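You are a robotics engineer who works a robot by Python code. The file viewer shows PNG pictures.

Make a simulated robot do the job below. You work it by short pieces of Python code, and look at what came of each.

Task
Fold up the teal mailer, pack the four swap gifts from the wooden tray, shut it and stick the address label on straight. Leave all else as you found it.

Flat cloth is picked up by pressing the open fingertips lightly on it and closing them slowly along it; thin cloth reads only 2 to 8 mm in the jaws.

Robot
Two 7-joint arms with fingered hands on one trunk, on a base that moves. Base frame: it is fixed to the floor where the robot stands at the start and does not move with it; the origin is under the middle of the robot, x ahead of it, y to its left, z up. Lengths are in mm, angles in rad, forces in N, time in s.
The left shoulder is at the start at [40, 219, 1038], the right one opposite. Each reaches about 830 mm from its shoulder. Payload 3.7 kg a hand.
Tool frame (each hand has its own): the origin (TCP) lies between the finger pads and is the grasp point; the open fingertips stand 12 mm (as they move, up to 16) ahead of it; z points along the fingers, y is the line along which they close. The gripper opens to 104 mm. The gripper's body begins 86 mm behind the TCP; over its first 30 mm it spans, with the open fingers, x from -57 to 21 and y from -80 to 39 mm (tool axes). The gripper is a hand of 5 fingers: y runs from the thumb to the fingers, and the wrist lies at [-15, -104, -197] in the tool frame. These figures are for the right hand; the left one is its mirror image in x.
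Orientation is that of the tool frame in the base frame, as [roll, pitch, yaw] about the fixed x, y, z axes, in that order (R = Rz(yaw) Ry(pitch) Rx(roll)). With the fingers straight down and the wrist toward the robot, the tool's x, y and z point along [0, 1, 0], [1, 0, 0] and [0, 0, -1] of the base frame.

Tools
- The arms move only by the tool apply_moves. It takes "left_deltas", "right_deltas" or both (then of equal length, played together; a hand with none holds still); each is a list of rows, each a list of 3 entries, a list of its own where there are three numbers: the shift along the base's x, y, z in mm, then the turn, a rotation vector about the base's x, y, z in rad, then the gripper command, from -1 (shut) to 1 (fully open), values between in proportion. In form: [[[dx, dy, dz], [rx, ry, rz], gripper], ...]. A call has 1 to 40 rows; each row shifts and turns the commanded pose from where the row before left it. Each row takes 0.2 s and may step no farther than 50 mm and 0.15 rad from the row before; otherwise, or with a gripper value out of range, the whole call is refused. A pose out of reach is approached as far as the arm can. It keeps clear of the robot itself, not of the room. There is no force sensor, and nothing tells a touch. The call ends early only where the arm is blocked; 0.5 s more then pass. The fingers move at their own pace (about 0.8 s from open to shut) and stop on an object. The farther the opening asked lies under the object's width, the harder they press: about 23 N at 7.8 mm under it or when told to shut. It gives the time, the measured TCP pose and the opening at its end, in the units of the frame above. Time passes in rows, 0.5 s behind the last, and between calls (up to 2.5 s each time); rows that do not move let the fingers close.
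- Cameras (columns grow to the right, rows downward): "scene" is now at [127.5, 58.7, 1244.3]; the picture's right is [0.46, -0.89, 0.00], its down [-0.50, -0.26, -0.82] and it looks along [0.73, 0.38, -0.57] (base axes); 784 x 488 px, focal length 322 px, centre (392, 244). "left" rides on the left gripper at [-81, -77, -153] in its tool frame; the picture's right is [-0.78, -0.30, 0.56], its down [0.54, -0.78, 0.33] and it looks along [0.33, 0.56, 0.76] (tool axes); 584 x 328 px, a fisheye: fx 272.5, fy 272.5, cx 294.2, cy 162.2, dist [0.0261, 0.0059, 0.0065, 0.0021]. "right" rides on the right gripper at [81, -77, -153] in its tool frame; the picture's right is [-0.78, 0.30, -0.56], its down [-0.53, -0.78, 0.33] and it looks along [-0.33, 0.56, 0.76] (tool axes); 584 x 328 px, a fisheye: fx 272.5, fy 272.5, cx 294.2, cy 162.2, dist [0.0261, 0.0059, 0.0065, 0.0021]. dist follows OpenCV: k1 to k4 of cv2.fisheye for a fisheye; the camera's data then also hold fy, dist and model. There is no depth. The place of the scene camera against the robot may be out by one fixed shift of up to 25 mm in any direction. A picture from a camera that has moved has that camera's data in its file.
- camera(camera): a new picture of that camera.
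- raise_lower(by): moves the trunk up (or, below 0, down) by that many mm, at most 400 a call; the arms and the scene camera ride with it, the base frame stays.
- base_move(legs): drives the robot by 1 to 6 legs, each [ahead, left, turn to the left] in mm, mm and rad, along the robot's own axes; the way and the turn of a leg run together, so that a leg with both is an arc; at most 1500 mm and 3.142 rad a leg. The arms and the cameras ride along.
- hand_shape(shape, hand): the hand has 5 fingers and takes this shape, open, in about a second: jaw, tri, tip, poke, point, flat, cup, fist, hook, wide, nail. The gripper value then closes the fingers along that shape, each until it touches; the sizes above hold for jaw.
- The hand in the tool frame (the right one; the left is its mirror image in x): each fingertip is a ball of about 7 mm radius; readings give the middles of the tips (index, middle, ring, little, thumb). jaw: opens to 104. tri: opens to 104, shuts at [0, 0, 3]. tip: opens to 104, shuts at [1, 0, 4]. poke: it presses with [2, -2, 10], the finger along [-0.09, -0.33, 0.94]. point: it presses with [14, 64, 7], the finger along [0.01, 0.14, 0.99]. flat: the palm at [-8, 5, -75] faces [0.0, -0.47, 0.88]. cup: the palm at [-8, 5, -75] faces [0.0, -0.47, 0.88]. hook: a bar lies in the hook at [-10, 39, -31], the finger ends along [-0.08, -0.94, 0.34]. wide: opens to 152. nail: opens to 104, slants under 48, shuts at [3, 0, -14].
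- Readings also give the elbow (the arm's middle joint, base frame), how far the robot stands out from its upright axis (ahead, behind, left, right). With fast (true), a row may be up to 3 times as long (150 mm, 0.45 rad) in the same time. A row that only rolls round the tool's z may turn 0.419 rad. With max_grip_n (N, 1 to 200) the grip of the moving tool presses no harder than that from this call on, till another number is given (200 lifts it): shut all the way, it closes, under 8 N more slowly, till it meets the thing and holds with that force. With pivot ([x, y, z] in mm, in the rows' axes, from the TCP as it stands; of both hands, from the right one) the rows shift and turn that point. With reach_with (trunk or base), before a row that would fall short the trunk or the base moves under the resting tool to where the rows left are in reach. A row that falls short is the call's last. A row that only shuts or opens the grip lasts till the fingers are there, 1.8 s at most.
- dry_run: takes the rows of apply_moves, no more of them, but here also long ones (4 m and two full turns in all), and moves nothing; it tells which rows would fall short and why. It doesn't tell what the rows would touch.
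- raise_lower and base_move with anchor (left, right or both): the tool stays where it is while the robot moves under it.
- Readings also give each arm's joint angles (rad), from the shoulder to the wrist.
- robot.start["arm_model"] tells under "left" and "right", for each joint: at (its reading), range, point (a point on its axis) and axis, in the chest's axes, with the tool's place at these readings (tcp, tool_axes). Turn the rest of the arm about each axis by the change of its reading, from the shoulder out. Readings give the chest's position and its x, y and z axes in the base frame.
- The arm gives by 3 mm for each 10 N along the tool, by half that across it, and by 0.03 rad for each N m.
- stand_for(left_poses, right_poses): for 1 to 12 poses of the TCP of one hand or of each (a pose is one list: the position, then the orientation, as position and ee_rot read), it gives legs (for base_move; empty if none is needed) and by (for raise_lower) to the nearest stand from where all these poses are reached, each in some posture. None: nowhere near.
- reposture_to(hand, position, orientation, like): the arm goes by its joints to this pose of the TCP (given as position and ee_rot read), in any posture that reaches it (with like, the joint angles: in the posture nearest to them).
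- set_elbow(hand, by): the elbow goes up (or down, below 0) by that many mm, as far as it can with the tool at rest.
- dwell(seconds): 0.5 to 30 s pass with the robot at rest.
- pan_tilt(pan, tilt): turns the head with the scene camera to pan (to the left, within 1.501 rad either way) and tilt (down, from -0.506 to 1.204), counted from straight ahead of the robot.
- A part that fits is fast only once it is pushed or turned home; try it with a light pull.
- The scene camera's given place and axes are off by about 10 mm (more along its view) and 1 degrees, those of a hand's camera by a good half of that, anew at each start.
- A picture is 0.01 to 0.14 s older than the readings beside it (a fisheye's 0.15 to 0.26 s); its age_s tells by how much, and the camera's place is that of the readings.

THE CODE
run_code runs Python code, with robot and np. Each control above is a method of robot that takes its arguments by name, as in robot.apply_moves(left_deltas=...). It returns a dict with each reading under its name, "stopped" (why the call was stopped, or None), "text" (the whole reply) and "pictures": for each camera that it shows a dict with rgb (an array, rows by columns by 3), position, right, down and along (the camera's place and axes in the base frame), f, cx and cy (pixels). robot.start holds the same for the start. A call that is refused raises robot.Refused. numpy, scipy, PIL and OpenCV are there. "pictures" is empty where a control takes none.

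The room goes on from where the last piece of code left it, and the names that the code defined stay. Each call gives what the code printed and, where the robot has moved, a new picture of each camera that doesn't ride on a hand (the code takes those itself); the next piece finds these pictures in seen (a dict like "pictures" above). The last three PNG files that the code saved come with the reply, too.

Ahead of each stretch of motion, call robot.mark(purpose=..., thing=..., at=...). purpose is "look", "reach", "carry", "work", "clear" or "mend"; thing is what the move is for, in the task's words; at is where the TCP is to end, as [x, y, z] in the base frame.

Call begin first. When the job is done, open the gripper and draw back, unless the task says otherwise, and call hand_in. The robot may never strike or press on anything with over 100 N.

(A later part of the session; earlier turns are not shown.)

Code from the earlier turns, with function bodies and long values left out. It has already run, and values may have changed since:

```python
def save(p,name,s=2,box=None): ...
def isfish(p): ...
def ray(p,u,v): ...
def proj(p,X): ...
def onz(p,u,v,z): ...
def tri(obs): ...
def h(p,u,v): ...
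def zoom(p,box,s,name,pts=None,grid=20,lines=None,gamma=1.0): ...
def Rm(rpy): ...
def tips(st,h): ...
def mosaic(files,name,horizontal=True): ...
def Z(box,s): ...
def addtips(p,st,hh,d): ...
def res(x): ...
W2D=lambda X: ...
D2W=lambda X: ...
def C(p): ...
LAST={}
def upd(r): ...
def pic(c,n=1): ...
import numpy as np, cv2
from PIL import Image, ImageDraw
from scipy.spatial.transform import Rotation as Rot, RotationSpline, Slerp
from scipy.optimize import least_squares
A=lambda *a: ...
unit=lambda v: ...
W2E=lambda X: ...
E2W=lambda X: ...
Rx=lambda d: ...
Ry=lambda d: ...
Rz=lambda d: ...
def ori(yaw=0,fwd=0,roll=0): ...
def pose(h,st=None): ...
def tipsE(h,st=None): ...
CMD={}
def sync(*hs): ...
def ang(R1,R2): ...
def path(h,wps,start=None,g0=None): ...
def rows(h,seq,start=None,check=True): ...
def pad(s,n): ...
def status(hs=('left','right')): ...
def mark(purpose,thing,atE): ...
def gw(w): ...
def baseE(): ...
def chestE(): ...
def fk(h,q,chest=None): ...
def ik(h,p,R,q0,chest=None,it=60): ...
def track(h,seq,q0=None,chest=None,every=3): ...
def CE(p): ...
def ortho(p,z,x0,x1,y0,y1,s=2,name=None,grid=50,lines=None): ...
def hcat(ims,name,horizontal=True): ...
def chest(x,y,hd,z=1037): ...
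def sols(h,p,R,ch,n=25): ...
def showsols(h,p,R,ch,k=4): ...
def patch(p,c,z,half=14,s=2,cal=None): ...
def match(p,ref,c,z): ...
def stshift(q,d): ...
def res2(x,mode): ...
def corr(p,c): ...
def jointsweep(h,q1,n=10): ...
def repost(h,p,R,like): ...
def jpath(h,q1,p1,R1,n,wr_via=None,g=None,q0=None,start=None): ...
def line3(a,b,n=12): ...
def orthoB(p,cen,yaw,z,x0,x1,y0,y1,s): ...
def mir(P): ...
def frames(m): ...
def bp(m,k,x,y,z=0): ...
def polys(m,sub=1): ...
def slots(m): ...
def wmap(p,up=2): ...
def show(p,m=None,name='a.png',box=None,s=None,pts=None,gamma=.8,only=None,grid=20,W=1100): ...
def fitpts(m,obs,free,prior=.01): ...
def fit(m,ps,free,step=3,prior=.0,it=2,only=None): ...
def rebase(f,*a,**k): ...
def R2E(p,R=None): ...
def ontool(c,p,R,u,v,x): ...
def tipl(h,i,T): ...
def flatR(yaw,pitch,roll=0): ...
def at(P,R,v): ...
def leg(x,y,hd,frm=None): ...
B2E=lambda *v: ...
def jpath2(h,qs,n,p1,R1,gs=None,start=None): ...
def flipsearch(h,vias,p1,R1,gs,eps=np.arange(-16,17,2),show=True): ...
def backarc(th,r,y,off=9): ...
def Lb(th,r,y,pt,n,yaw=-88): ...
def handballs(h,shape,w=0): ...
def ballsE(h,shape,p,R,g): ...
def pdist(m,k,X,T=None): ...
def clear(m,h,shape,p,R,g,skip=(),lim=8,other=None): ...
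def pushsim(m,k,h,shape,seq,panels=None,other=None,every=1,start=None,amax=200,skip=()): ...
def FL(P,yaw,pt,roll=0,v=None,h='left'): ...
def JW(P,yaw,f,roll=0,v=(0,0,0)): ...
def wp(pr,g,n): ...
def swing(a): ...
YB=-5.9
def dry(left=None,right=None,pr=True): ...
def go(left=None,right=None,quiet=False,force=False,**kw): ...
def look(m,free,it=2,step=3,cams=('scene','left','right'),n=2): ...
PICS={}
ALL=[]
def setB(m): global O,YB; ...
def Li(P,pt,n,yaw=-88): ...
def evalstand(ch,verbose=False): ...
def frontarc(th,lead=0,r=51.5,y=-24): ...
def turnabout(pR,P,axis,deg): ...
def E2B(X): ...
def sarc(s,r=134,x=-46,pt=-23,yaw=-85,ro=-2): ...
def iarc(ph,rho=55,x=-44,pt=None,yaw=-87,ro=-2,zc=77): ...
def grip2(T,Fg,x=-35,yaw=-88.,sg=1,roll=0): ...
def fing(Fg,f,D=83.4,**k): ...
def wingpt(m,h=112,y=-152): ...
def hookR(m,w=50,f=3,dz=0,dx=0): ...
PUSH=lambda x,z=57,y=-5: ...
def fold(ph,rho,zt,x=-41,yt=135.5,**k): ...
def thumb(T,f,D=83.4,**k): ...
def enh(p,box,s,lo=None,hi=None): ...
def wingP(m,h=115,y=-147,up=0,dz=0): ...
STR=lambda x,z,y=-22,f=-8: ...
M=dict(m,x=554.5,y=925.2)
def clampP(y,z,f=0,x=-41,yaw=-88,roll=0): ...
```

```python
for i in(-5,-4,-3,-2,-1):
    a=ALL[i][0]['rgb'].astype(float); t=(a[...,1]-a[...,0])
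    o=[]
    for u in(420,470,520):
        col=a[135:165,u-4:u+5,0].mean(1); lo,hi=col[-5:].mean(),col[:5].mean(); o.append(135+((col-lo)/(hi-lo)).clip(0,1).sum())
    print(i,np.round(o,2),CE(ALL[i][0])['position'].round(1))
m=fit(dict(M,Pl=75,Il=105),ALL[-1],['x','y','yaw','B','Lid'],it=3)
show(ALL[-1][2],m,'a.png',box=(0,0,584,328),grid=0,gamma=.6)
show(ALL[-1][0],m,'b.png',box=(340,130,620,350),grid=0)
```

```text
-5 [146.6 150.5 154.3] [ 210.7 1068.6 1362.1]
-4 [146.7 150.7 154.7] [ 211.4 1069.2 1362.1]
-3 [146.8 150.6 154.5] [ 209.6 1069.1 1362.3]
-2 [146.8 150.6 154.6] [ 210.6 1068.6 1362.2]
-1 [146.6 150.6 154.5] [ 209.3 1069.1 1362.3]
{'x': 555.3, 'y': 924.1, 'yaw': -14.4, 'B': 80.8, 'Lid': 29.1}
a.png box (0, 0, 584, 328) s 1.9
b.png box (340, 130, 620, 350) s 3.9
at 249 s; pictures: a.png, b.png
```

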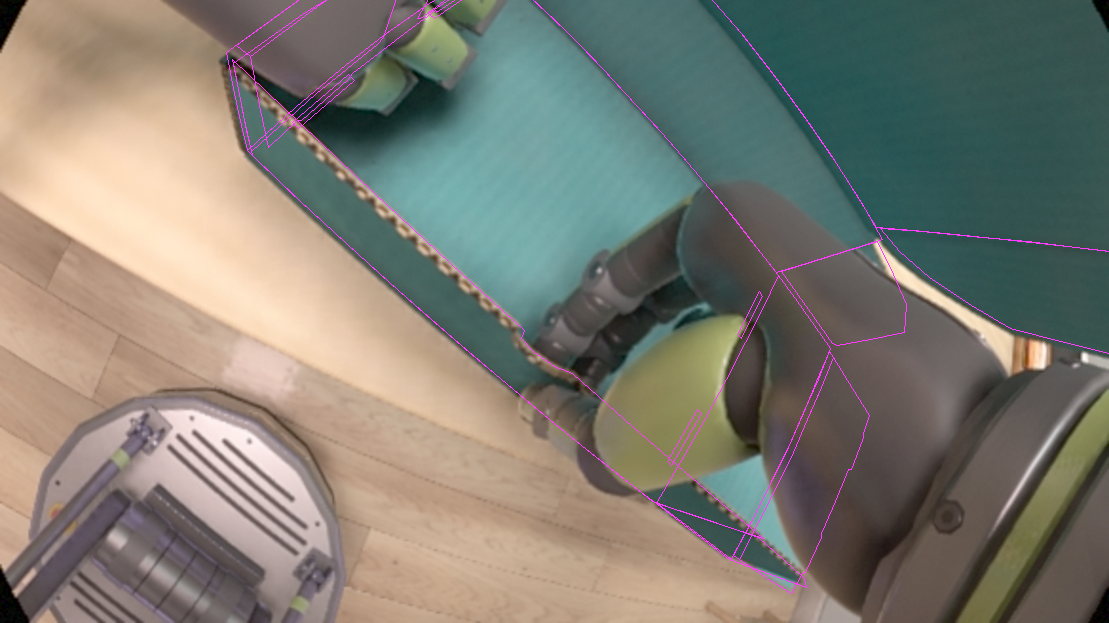

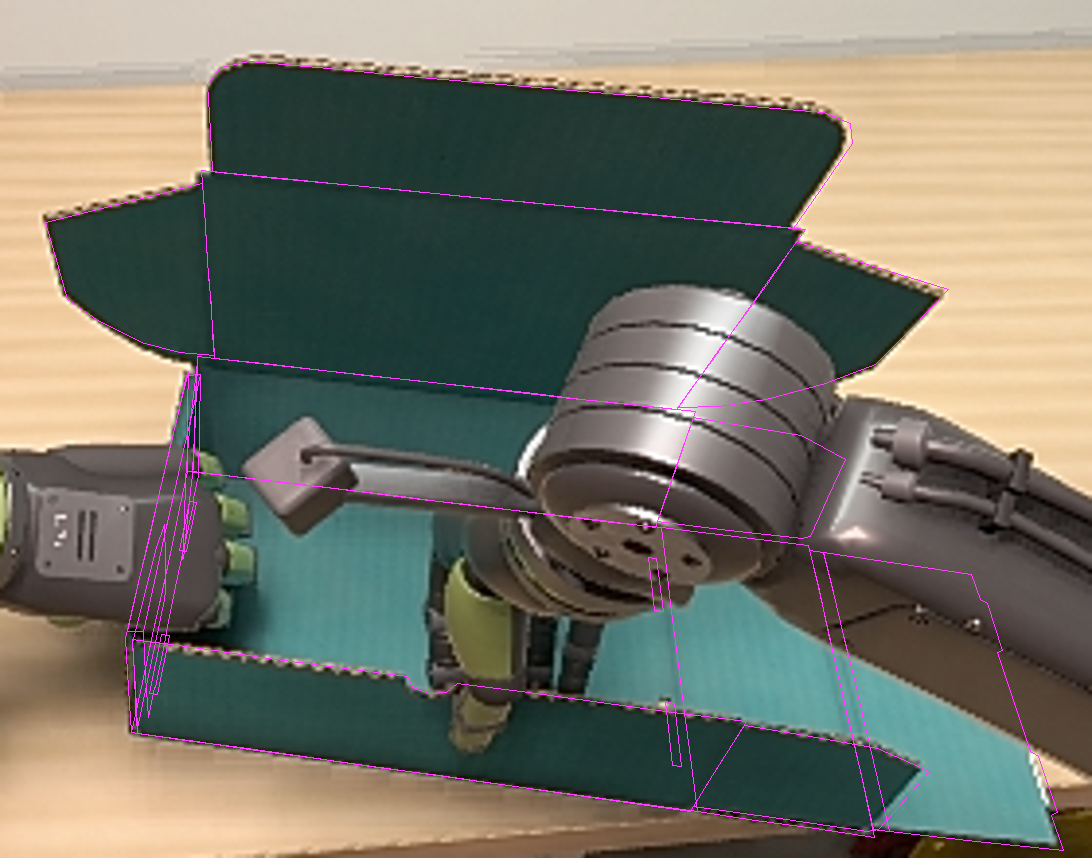

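```python
mark('work','teal mailer: check the left wall holds',B2E(-11,122,28))
go(path('left',[(*clampP(123,21,4,-11,roll=33),gw(20),1),(*clampP(121,28,4,-11,roll=33),gw(27),2),(*clampP(121,28,4,-11,roll=33),gw(27),1)]),max_grip_n=200)
print(E2B(pose('left')[0]).round(1),LAST['left_fingertips'])
look(M,[])
show(PICS['left'],None,'b.png',box=(180,90,400,270),grid=0,gamma=.55); show(PICS['right'],None,'c.png',box=(90,0,290,120),grid=0,gamma=.55)
hcat([enh(ALL[i][1],(225,120,275,170),10,10,160) for i in(-5,-1)],'a.png')
```

```text
left at [ 570.1 1044.7  880.4] err [-1.9 -0.7  0.4] rot err [-0.   0.3  0.2] w 32.0 elbow [ 411. 1456. 1092.] q [1.12, 1.0, -1.44, 2.02, -2.11, 0.57, 2.65]
[-12.7 119.9  28.4] [[-6.6, 25.3, 4.4], [11.3, 21.9, 4.5], [27.5, 20.7, -0.7], [41.9, 23.4, -12.5], [-0.2, -22.3, 3.2]]
b.png box (180, 90, 400, 270) s 4.9
c.png box (90, 0, 290, 120) s 5.5
at 251 s; pictures: scene, b.png, c.png, a.png
```

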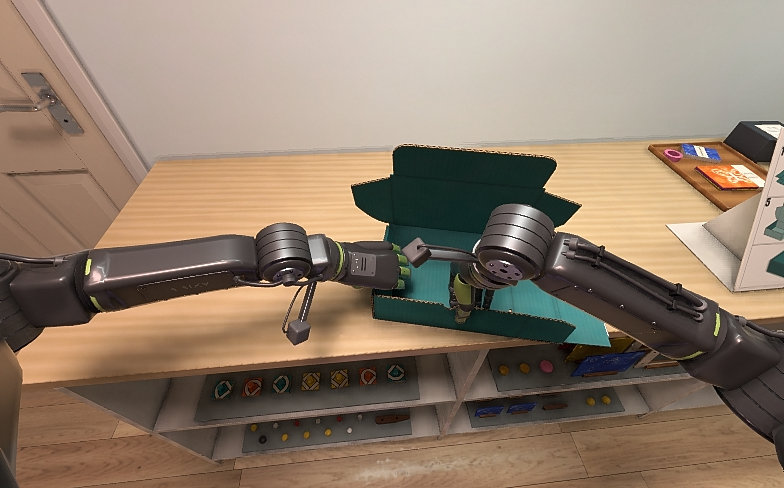

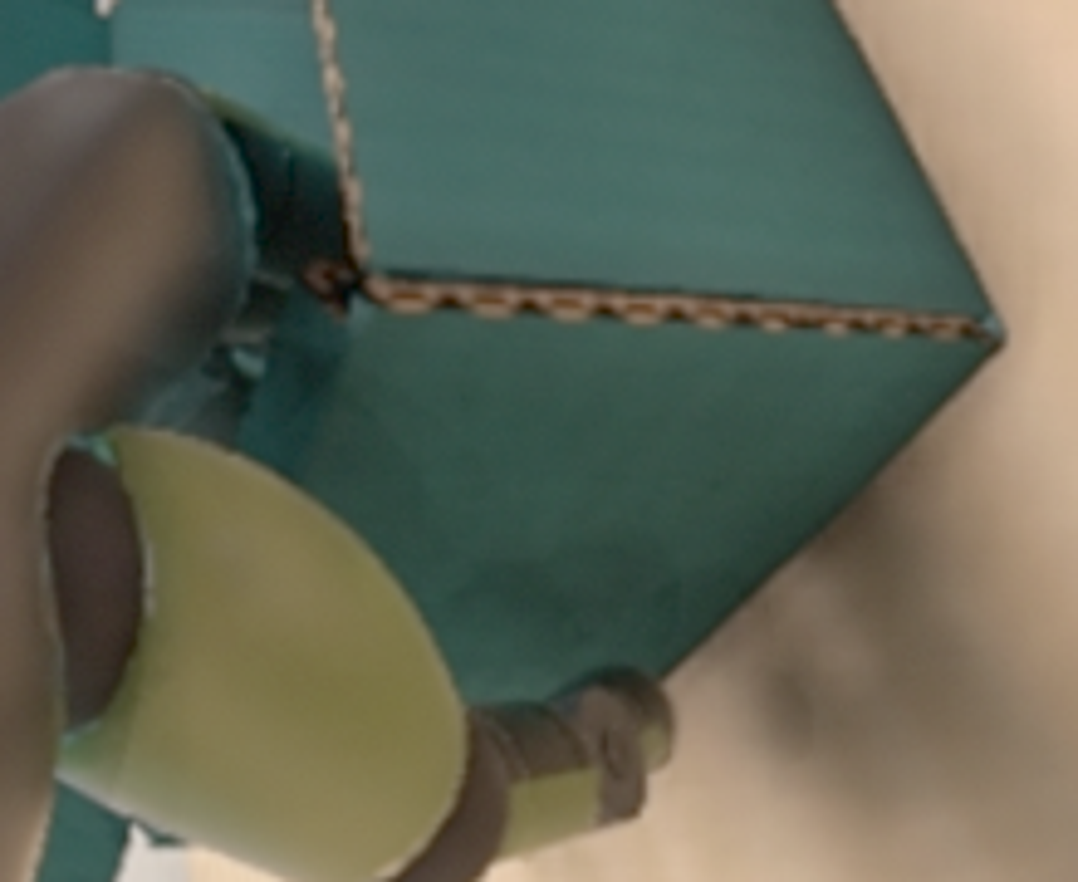

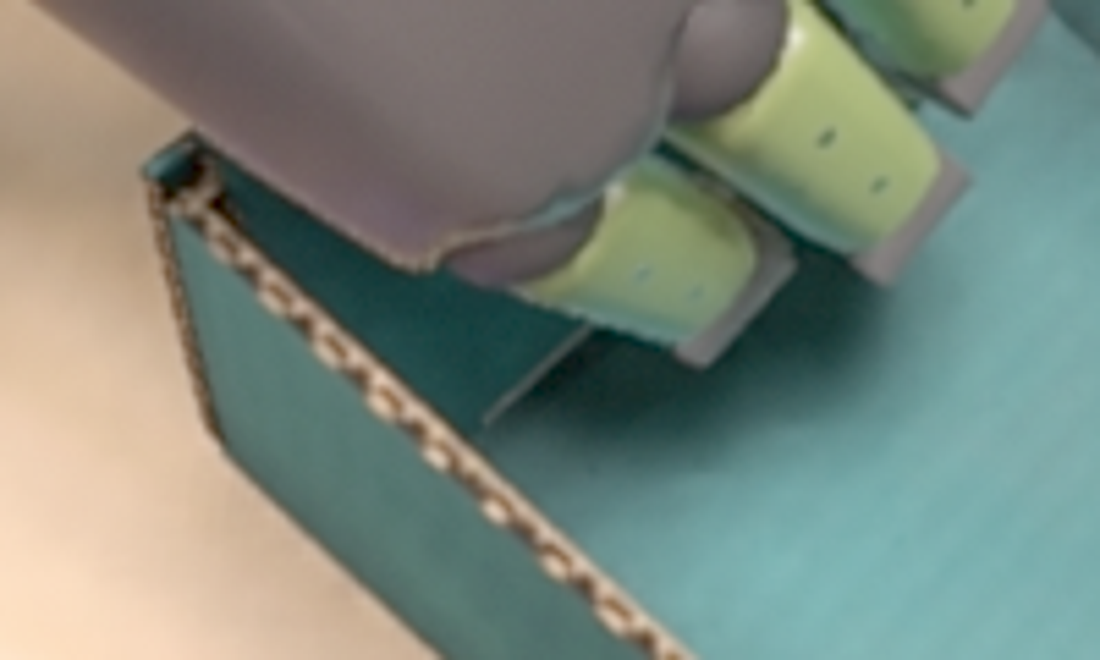

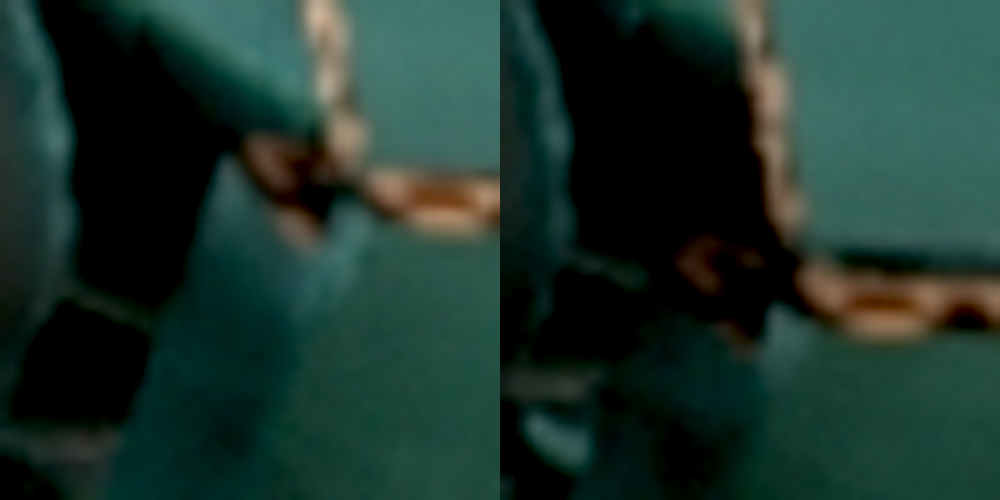

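```python
M=dict(m,y=924.6,Pl=68,Il=112); setB(M); print(E2B(pose('left')[0]))
CL=lambda z,y=123.2: clampP(y,z,4,-11,roll=33)
sl=path('left',[(*CL(28),-1,1),(*CL(28),-1,1),(*CL(24.5),-1,1)])
p0,Q0=pose('right'); Pc=CMD['right']
sr=[(Pc[0],Pc[1],-1)]*3+path('right',[(p0+Rz(YB)@A(-4,0,1),Pc[1],gw(44),3),wp(JW((-86,-34,105),2,-8),gw(44),3),wp(JW((-62,-148,205),4,8),gw(44),5),wp(wingP(M,up=56),gw(44),3),wp(wingP(M),gw(44),3)])
for i,(p,R,g) in enumerate(sr[6:]): 
    c=clear(dict(M,F=81),'right','jaw',p,R,g,other=('left','jaw',*sl[-1][:2],gw(10)))
    if c: print(i+6,E2B(p).round(0),c)
track('right',sr,every=4)
mark('mend','teal mailer: back wall and lid',sr[-1][0])
go(sl,sr)
look(M,[])
m=fit(dict(M,F=83),list(PICS.values()),['x','y','yaw','B','Lid'])
print(pdist(m,'Wr',tipsE('right'))[1].round(1))
show(PICS['scene'],m,'a.png',box=(330,100,620,350),grid=10); show(PICS['left'],None,'b.png',box=(180,40,420,270),grid=0,gamma=.55); show(PICS['right'],m,'c.png',box=(0,0,584,328),grid=0,gamma=.6)
```

```text
[-15.5 120.1  28.4]
3 [472. 925. 898.] elb [ 276.  674. 1045.] wr [ 428.  915. 1117.] q [1.14, 0.34, -1.24, 1.85, 0.89, -1.7, 1.12] margin 0.31 j6 
7 [465. 919. 935.] elb [ 277.  665. 1060.] wr [ 399.  917. 1148.] q [1.18, 0.37, -1.22, 1.98, 0.85, -1.78, 1.25] margin 0.23 j6 
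11 [ 460.  842. 1022.] elb [ 235.  604. 1100.] wr [ 349.  849. 1216.] q [1.28, 0.61, -1.07, 2.19, 0.88, -1.79, 1.19] margin 0.22 j6 
15 [ 525.  778. 1083.] elb [ 209.  582. 1112.] wr [ 370.  789. 1244.] q [1.3, 0.72, -0.97, 2.08, 0.77, -1.55, 0.96] margin 0.44 j4 
19 [ 572.  768. 1035.] elb [ 209.  589. 1083.] wr [ 407.  781. 1185.] q [1.19, 0.69, -1.04, 1.95, 0.58, -1.34, 0.94] margin 0.56 j4 
left at [ 573.9 1045.6  876.2] err [-1.4 -1.1 -0.3] rot err [0.3 0.5 0. ] w 13.1 elbow [ 411. 1452. 1091.] q [1.13, 1.01, -1.46, 1.99, -2.06, 0.55, 2.59]
right at [ 570.1  769.4 1035.2] err [-2.3  1.   0.2] rot err [-0.  -0.2 -0.2] w 43.5 elbow [ 206.  585. 1094.] q [1.23, 0.72, -1.09, 1.97, 0.6, -1.33, 0.99]
{'x': 579.0, 'y': 918.9, 'yaw': -3.1, 'B': 86.4, 'Lid': 20.5}
[[ 283.  -147.2   22.9]
 [ 283.1 -163.2   25.1]
 [ 287.8 -180.6   26.8]
 [ 300.7 -195.6   26.6]
 [ 280.  -147.6   82.1]]
a.png box (330, 100, 620, 350) s 3.5
b.png box (180, 40, 420, 270) s 3.8
c.png box (0, 0, 584, 328) s 1.9
at 256 s; pictures: scene, a.png, b.png, c.png
```

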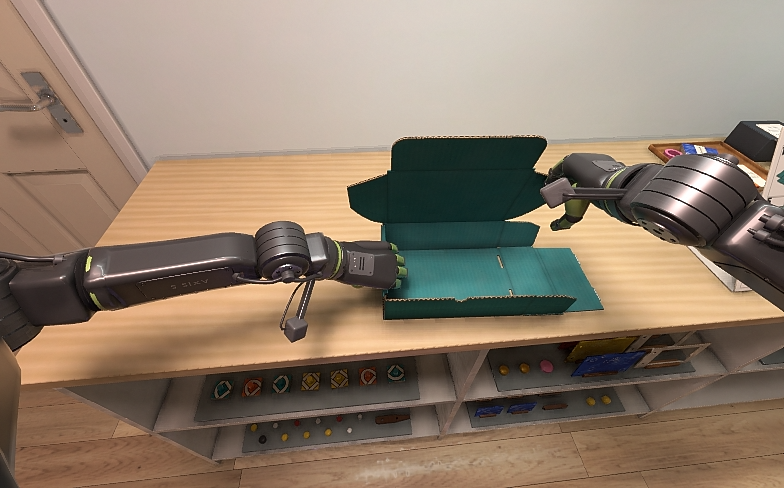

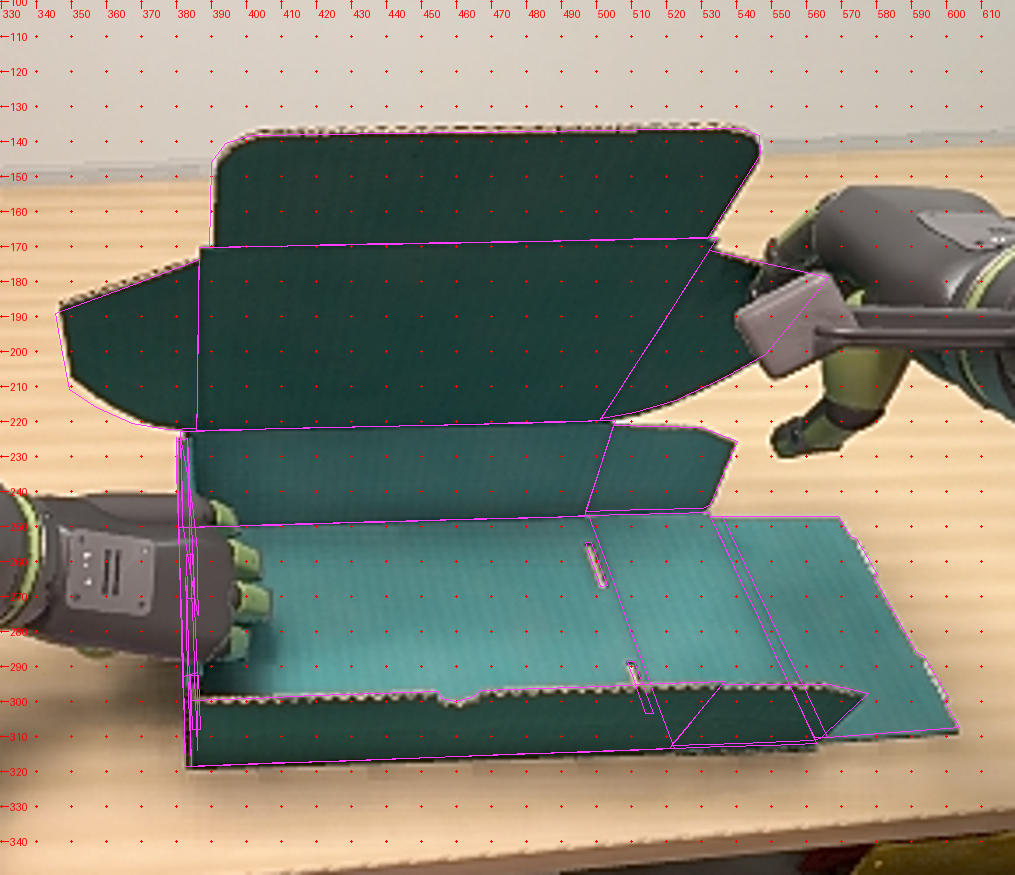

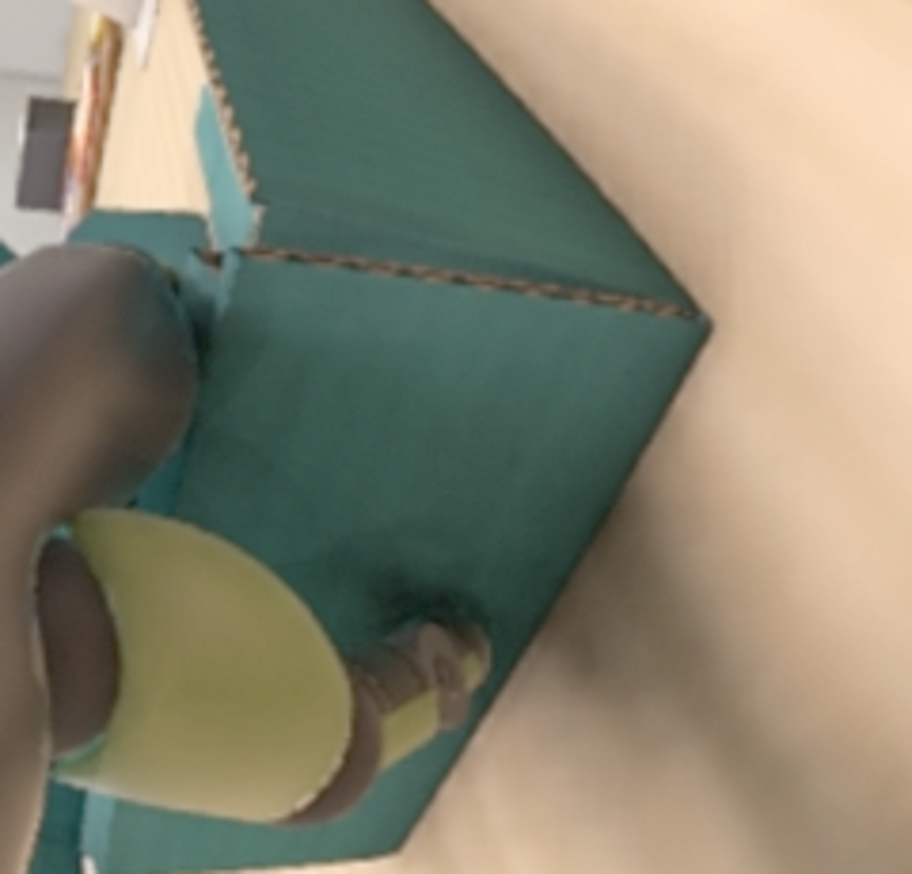

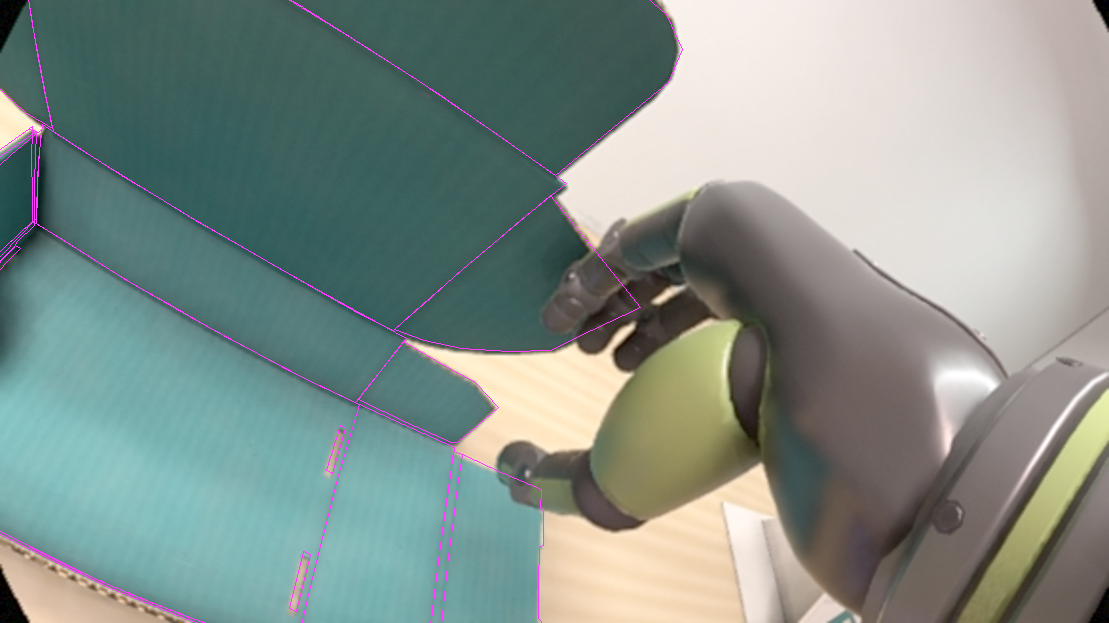

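```python
M=dict(m,F=84); setB(M); print(E2B(pose('left')[0]),E2B(tipsE('left')).round(1))
Pl0=(CMD['left'][0].copy(),CMD['left'][1].copy())
dn=lambda d:(Pl0[0]-A(0,0,d),Pl0[1],-1)
mark('work','teal mailer: press the top of the left wall down',dn(12)[0])
go(path('left',[(*dn(6),2),(*dn(12),3)]),max_grip_n=11)
print(E2B(pose('left')[0]).round(1),LAST['left_fingertips'])
look(M,[])
m=fit(M,list(PICS.values()),['x','y','yaw','B','Lid'])
show(PICS['left'],None,'b.png',box=(180,40,420,270),grid=0,gamma=.55); show(PICS['right'],None,'c.png',box=(0,40,130,170),grid=0,gamma=.5)
hcat([enh(ALL[i][1],(215,85,265,135),10,10,160) for i in(-2,-1)],'a.png')
```

```text
[-11.9 126.2  24.2] [[-17.9 110.   19.9]
 [ -4.4 109.3  29.7]
 [  9.  109.1  40.5]
 [ 14.5 109.9  59.3]
 [-10.7 128.7  22.7]]
left at [ 574.1 1046.2  873.2] err [-1.2 -0.5  8.7] rot err [-0.5  0.5  0.1] w 13.8 elbow [ 412. 1452. 1088.] q [1.12, 1.0, -1.45, 1.98, -2.05, 0.53, 2.58]
[-11.8 126.8  21.2] [[-5.9, 14.9, 2.7], [11.0, 15.8, 1.7], [28.7, 14.2, 0.2], [42.3, 14.1, -12.2], [1.7, -4.9, 1.7]]
{'x': 579.1, 'y': 919.2, 'yaw': -3.1, 'B': 85.6, 'Lid': 21.4}
b.png box (180, 40, 420, 270) s 3.8
c.png box (0, 40, 130, 170) s 6.8
at 257 s; pictures: scene, b.png, c.png, a.png
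```

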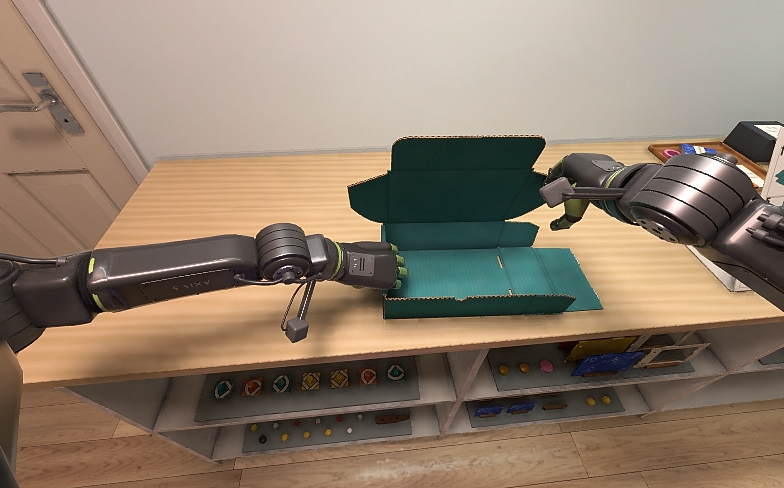

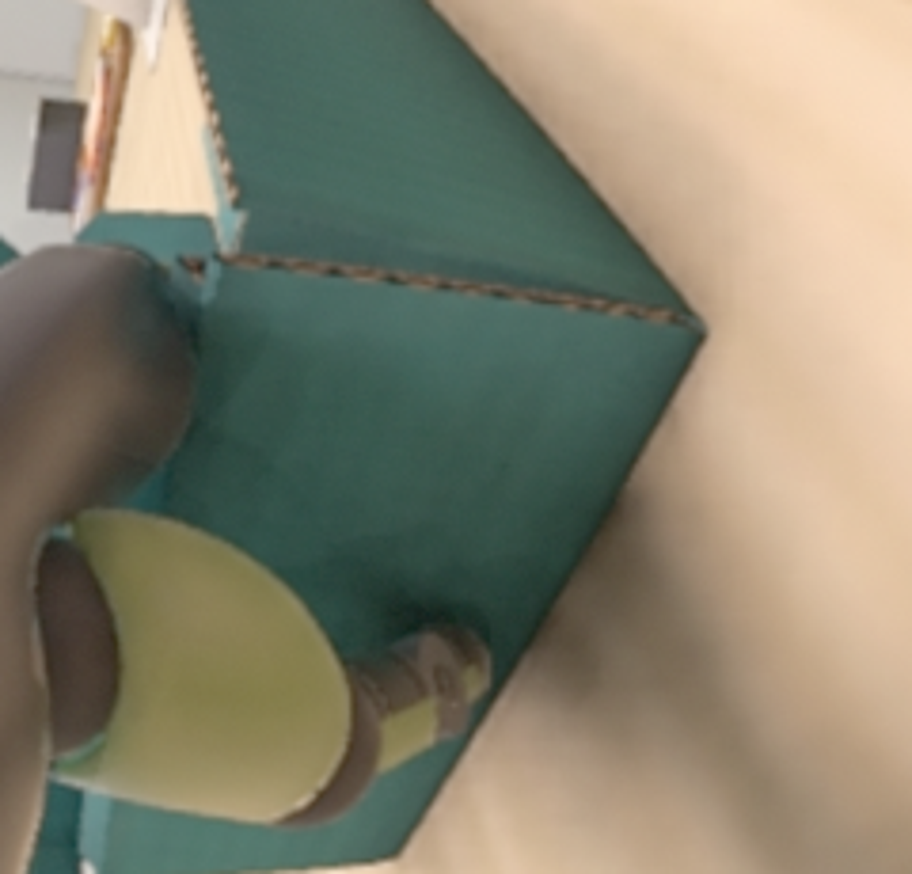

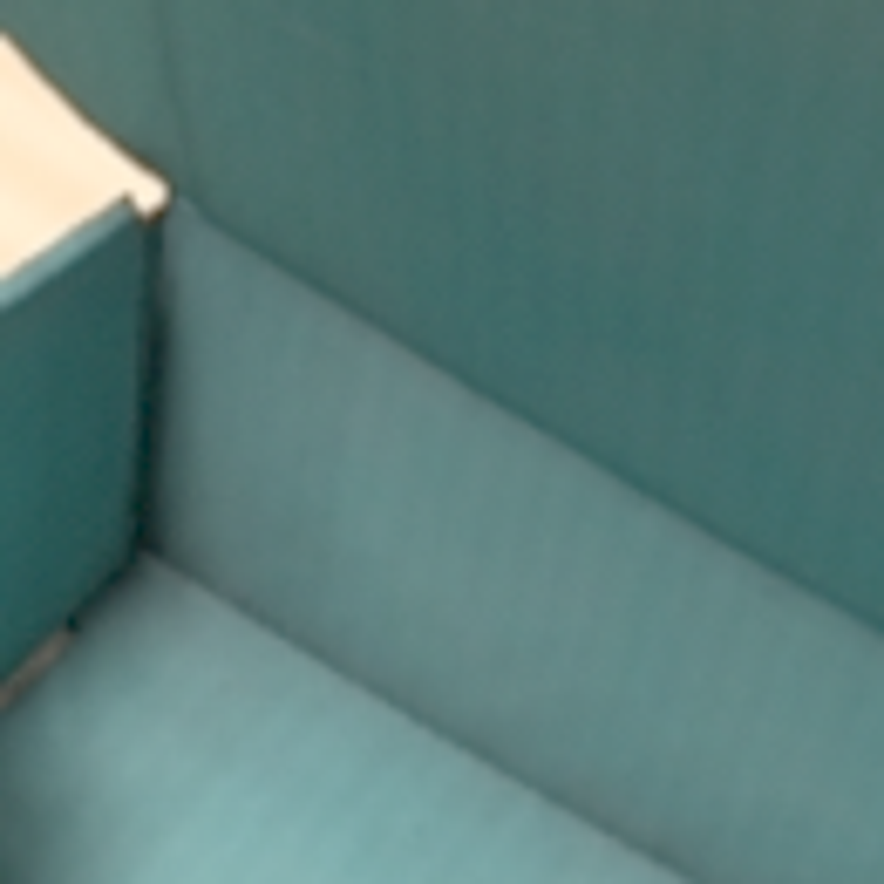

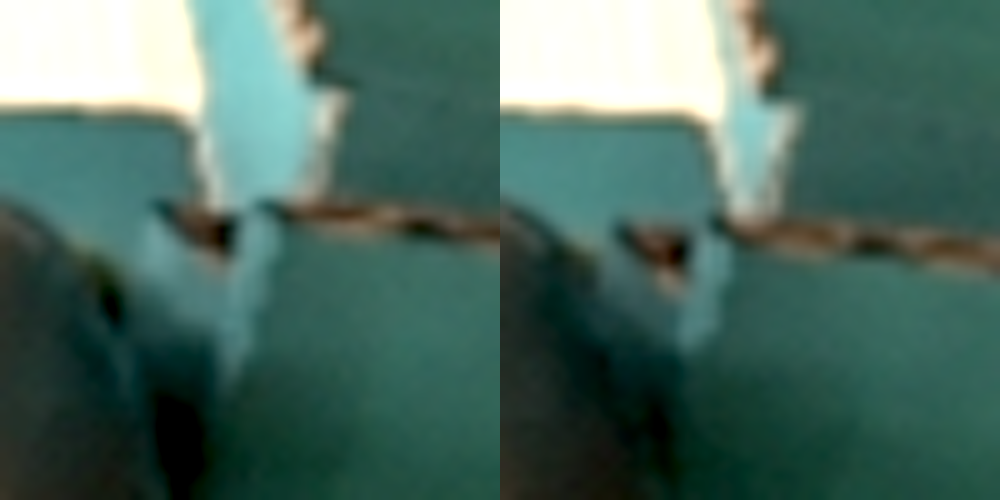

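```python
pL=PICS['left']; c=CE(pL)
def localpose(p,pts,uv,m):
    c=CE(p)
    def f(x):
        R=Rz(m['yaw'])@Rot.from_rotvec(x[3:]/100).as_matrix(); return np.r_[(proj(c,A(pts)@R.T+A(m['x'],m['y'],852)+x[:3])-A(uv)).ravel(),x*.15]
    o=least_squares(f,np.zeros(6)); x=o.x; R=Rz(m['yaw'])@Rot.from_rotvec(x[3:]/100).as_matrix(); print('local',x.round(1),o.fun[:-6].round(1))
    return lambda P: proj(c,A(P).reshape(-1,3)@R.T+A(m['x'],m['y'],852)+x[:3])
U=lambda a,b:(180+a/3.8-.5,40+b/3.8-.5)
pts=[(-81.5,127.3,-1),(-81.5,127.3,74.5),(81.5,127.3,-1),(81.5,127.3,74.5)]
uv=[U(703,335),(215+730/10-50-.5,85+238/10-.5),U(398,856),U(103,866)]
F=localpose(pL,pts,uv,m)
s=14; box=(212,88,252,128)
im=enh(pL,box,s,10,170); d=ImageDraw.Draw(im)
for pl,col in((90,'red'),(75,'yellow'),(60,'white')):
    t=np.radians(pl); u=A(0,-np.sin(t),np.cos(t)); n=A(0,np.cos(t),np.sin(t)); a=A(-78,126.3,74.2)
    q=(F([a+n+(20,0,0),a+n,a+n+7*u,a+n+7*u+(20,0,0)])+.5-box[:2])*s; d.line([tuple(v) for v in q],fill=col)
q=(F([(-81.5,127.3,50),(-81.5,127.3,74.5),(-81.5,125.3,74.5),(-60,125.3,74.5)])+.5-box[:2])*s; d.line([tuple(v) for v in q],fill='magenta')
hcat([im,enh(pL,box,s,10,170)],'a.png')
show(PICS['right'],m,'b.png',box=(0,105,45,155),grid=0,gamma=.45,only=['base'],W=700)
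show(PICS['right'],None,'c.png',box=(0,105,45,155),grid=0,gamma=.45,W=700)
```

```text
local [ 2.6 -7.1 -8.3  3.1  0.4 -0.4] [ 0.2 -0.  -0.1  0.1  0.1 -0.4 -0.4  0.4]
b.png box (0, 105, 45, 155) s 11.2
c.png box (0, 105, 45, 155) s 11.2
at 257 s; pictures: a.png, b.png, c.png
```

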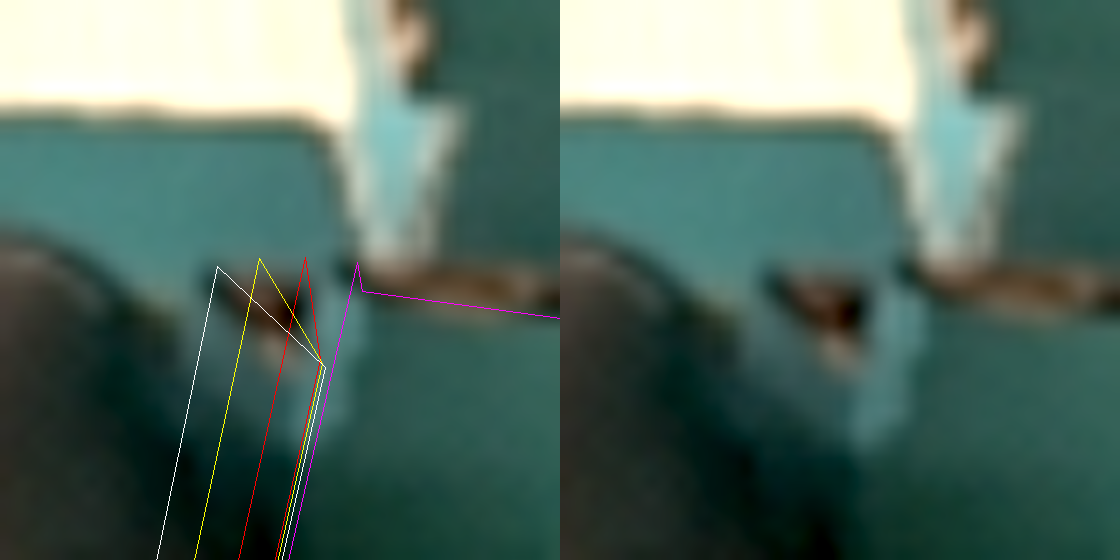

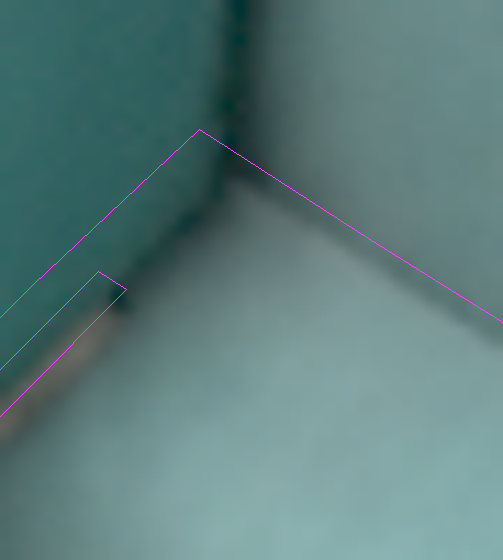

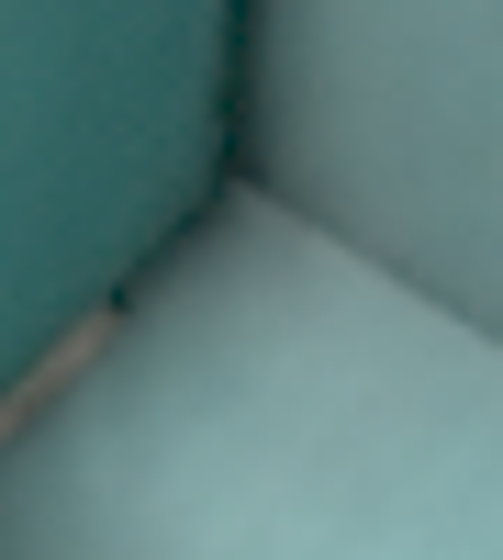

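```python
go(path('left',[(*dn(13),1),(*dn(17),3),(*dn(17),1)]),max_grip_n=7)
print(E2B(pose('left')[0]).round(1),LAST['left_fingertips'])
print([l for l in LAST['text'].split('\n') if not l.startswith(('left','right','chest','trunk','robot','stands','head','time'))])
look(M,[])
show(PICS['left'],None,'b.png',box=(180,40,420,270),grid=0,gamma=.55)
hcat([enh(ALL[i][2],(0,60,45,155),8,10,200) for i in(-3,-2,-1)],'c.png')
hcat([enh(ALL[i][1],(210,85,260,135),10,10,160) for i in(-2,-1)],'a.png')
```

```text
left at [ 573.8 1046.   871.7] err [-1.5 -0.7 12.2] rot err [-0.7  1.1  0.4] w 12.3 elbow [ 411. 1453. 1093.] q [1.12, 1.0, -1.47, 1.97, -2.05, 0.52, 2.58]
[-12.  126.6  19.7] [[-5.9, 14.9, 2.7], [10.6, 15.0, 2.7], [28.5, 13.5, -0.7], [43.2, 14.8, -12.5], [1.0, -6.4, 2.3]]
[]
b.png box (180, 40, 420, 270) s 3.8
at 259 s; pictures: scene, b.png, c.png, a.png
```

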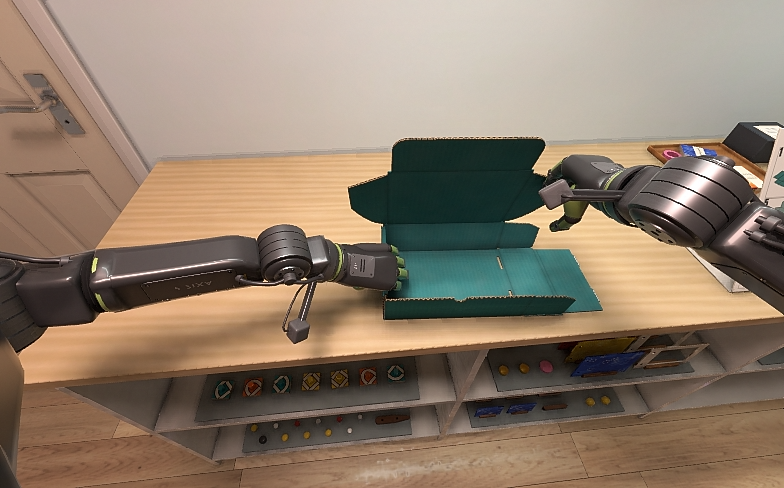

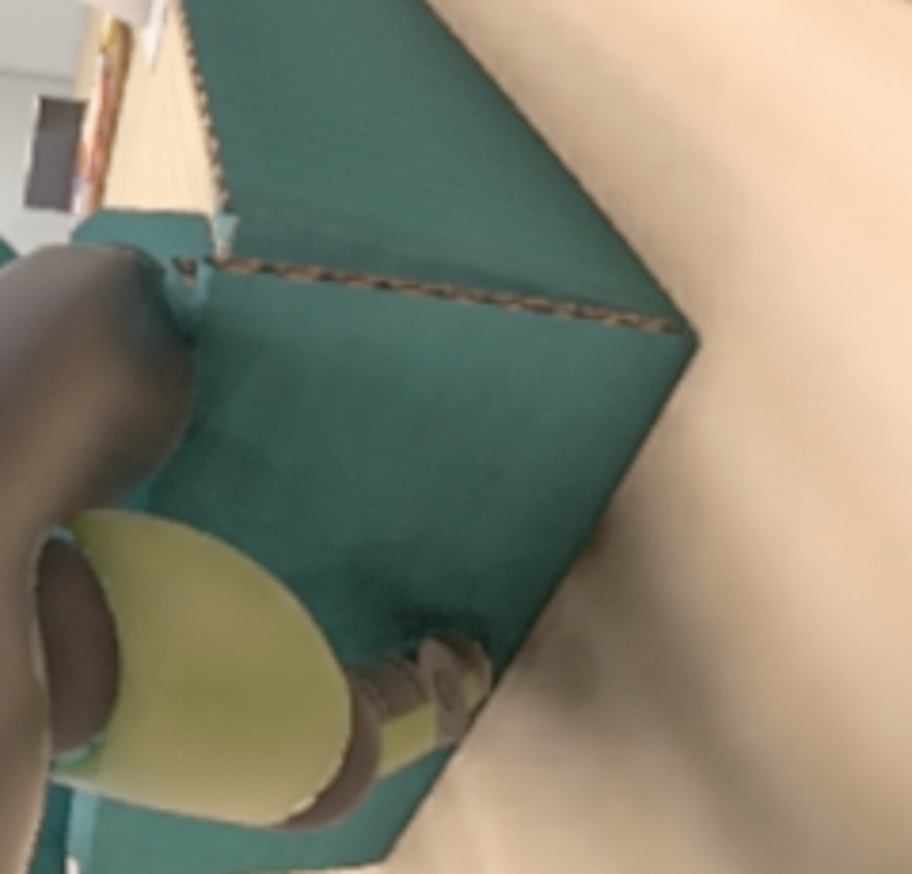

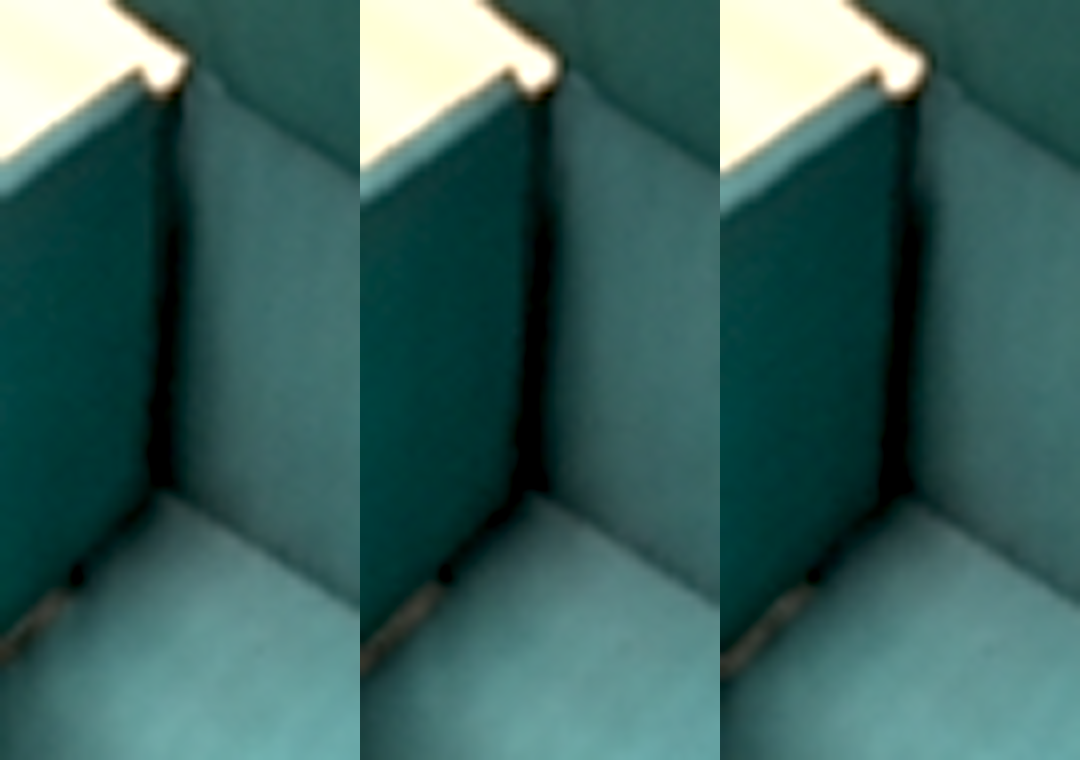

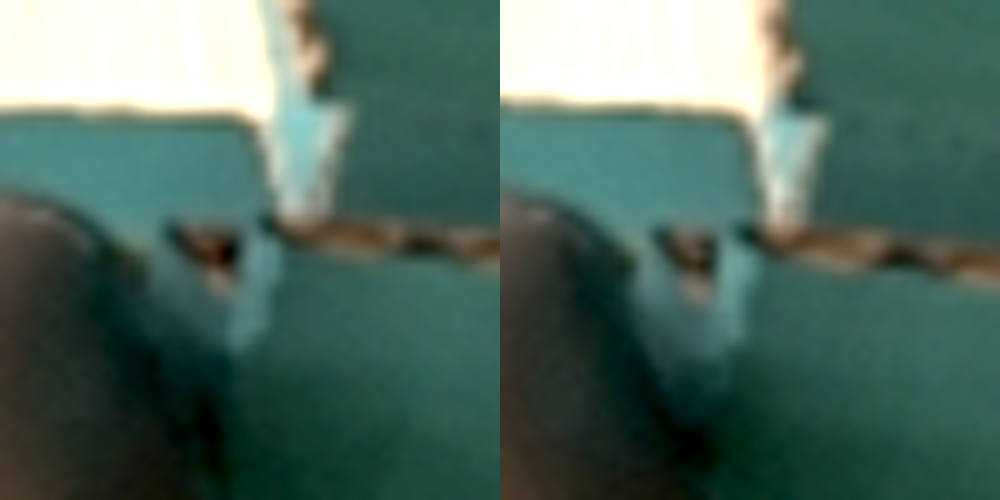

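```python
ty=Rz(YB)@A(0,1,0)
mark('work','teal mailer: check the left wall holds',dn(-3)[0])
go(path('left',[(dn(4)[0],Pl0[1],gw(18),2),(dn(-3)[0]-5*ty,Pl0[1],gw(24),2),(dn(-3)[0]-5*ty,Pl0[1],gw(24),1)]),max_grip_n=200)
print(E2B(pose('left')[0]).round(1),E2B(tipsE('left')).round(1))
look(M,[])
show(PICS['left'],None,'b.png',box=(180,40,420,270),grid=0,gamma=.55)
hcat([enh(ALL[i][2],(0,60,55,175),7,10,200) for i in(-2,-1)],'c.png')
hcat([enh(ALL[i][1],(210,80,270,140),8,10,160) for i in(-2,-1)],'a.png')
```

```text
left at [ 572.8 1043.   880.2] err [-2.2  1.3  0.7] rot err [0.1 0.4 0.2] w 22.6 elbow [ 413. 1449. 1093.] q [1.13, 1.0, -1.45, 2.0, -2.07, 0.56, 2.61]
[-12.9 123.6  28.2] [[-19.9 103.   24.3]
 [ -5.3 104.5  32.6]
 [  8.  102.7  45.1]
 [ 13.8 100.5  62.5]
 [ -9.  135.6  26.3]]
b.png box (180, 40, 420, 270) s 3.8
at 261 s; pictures: scene, b.png, c.png, a.png
```

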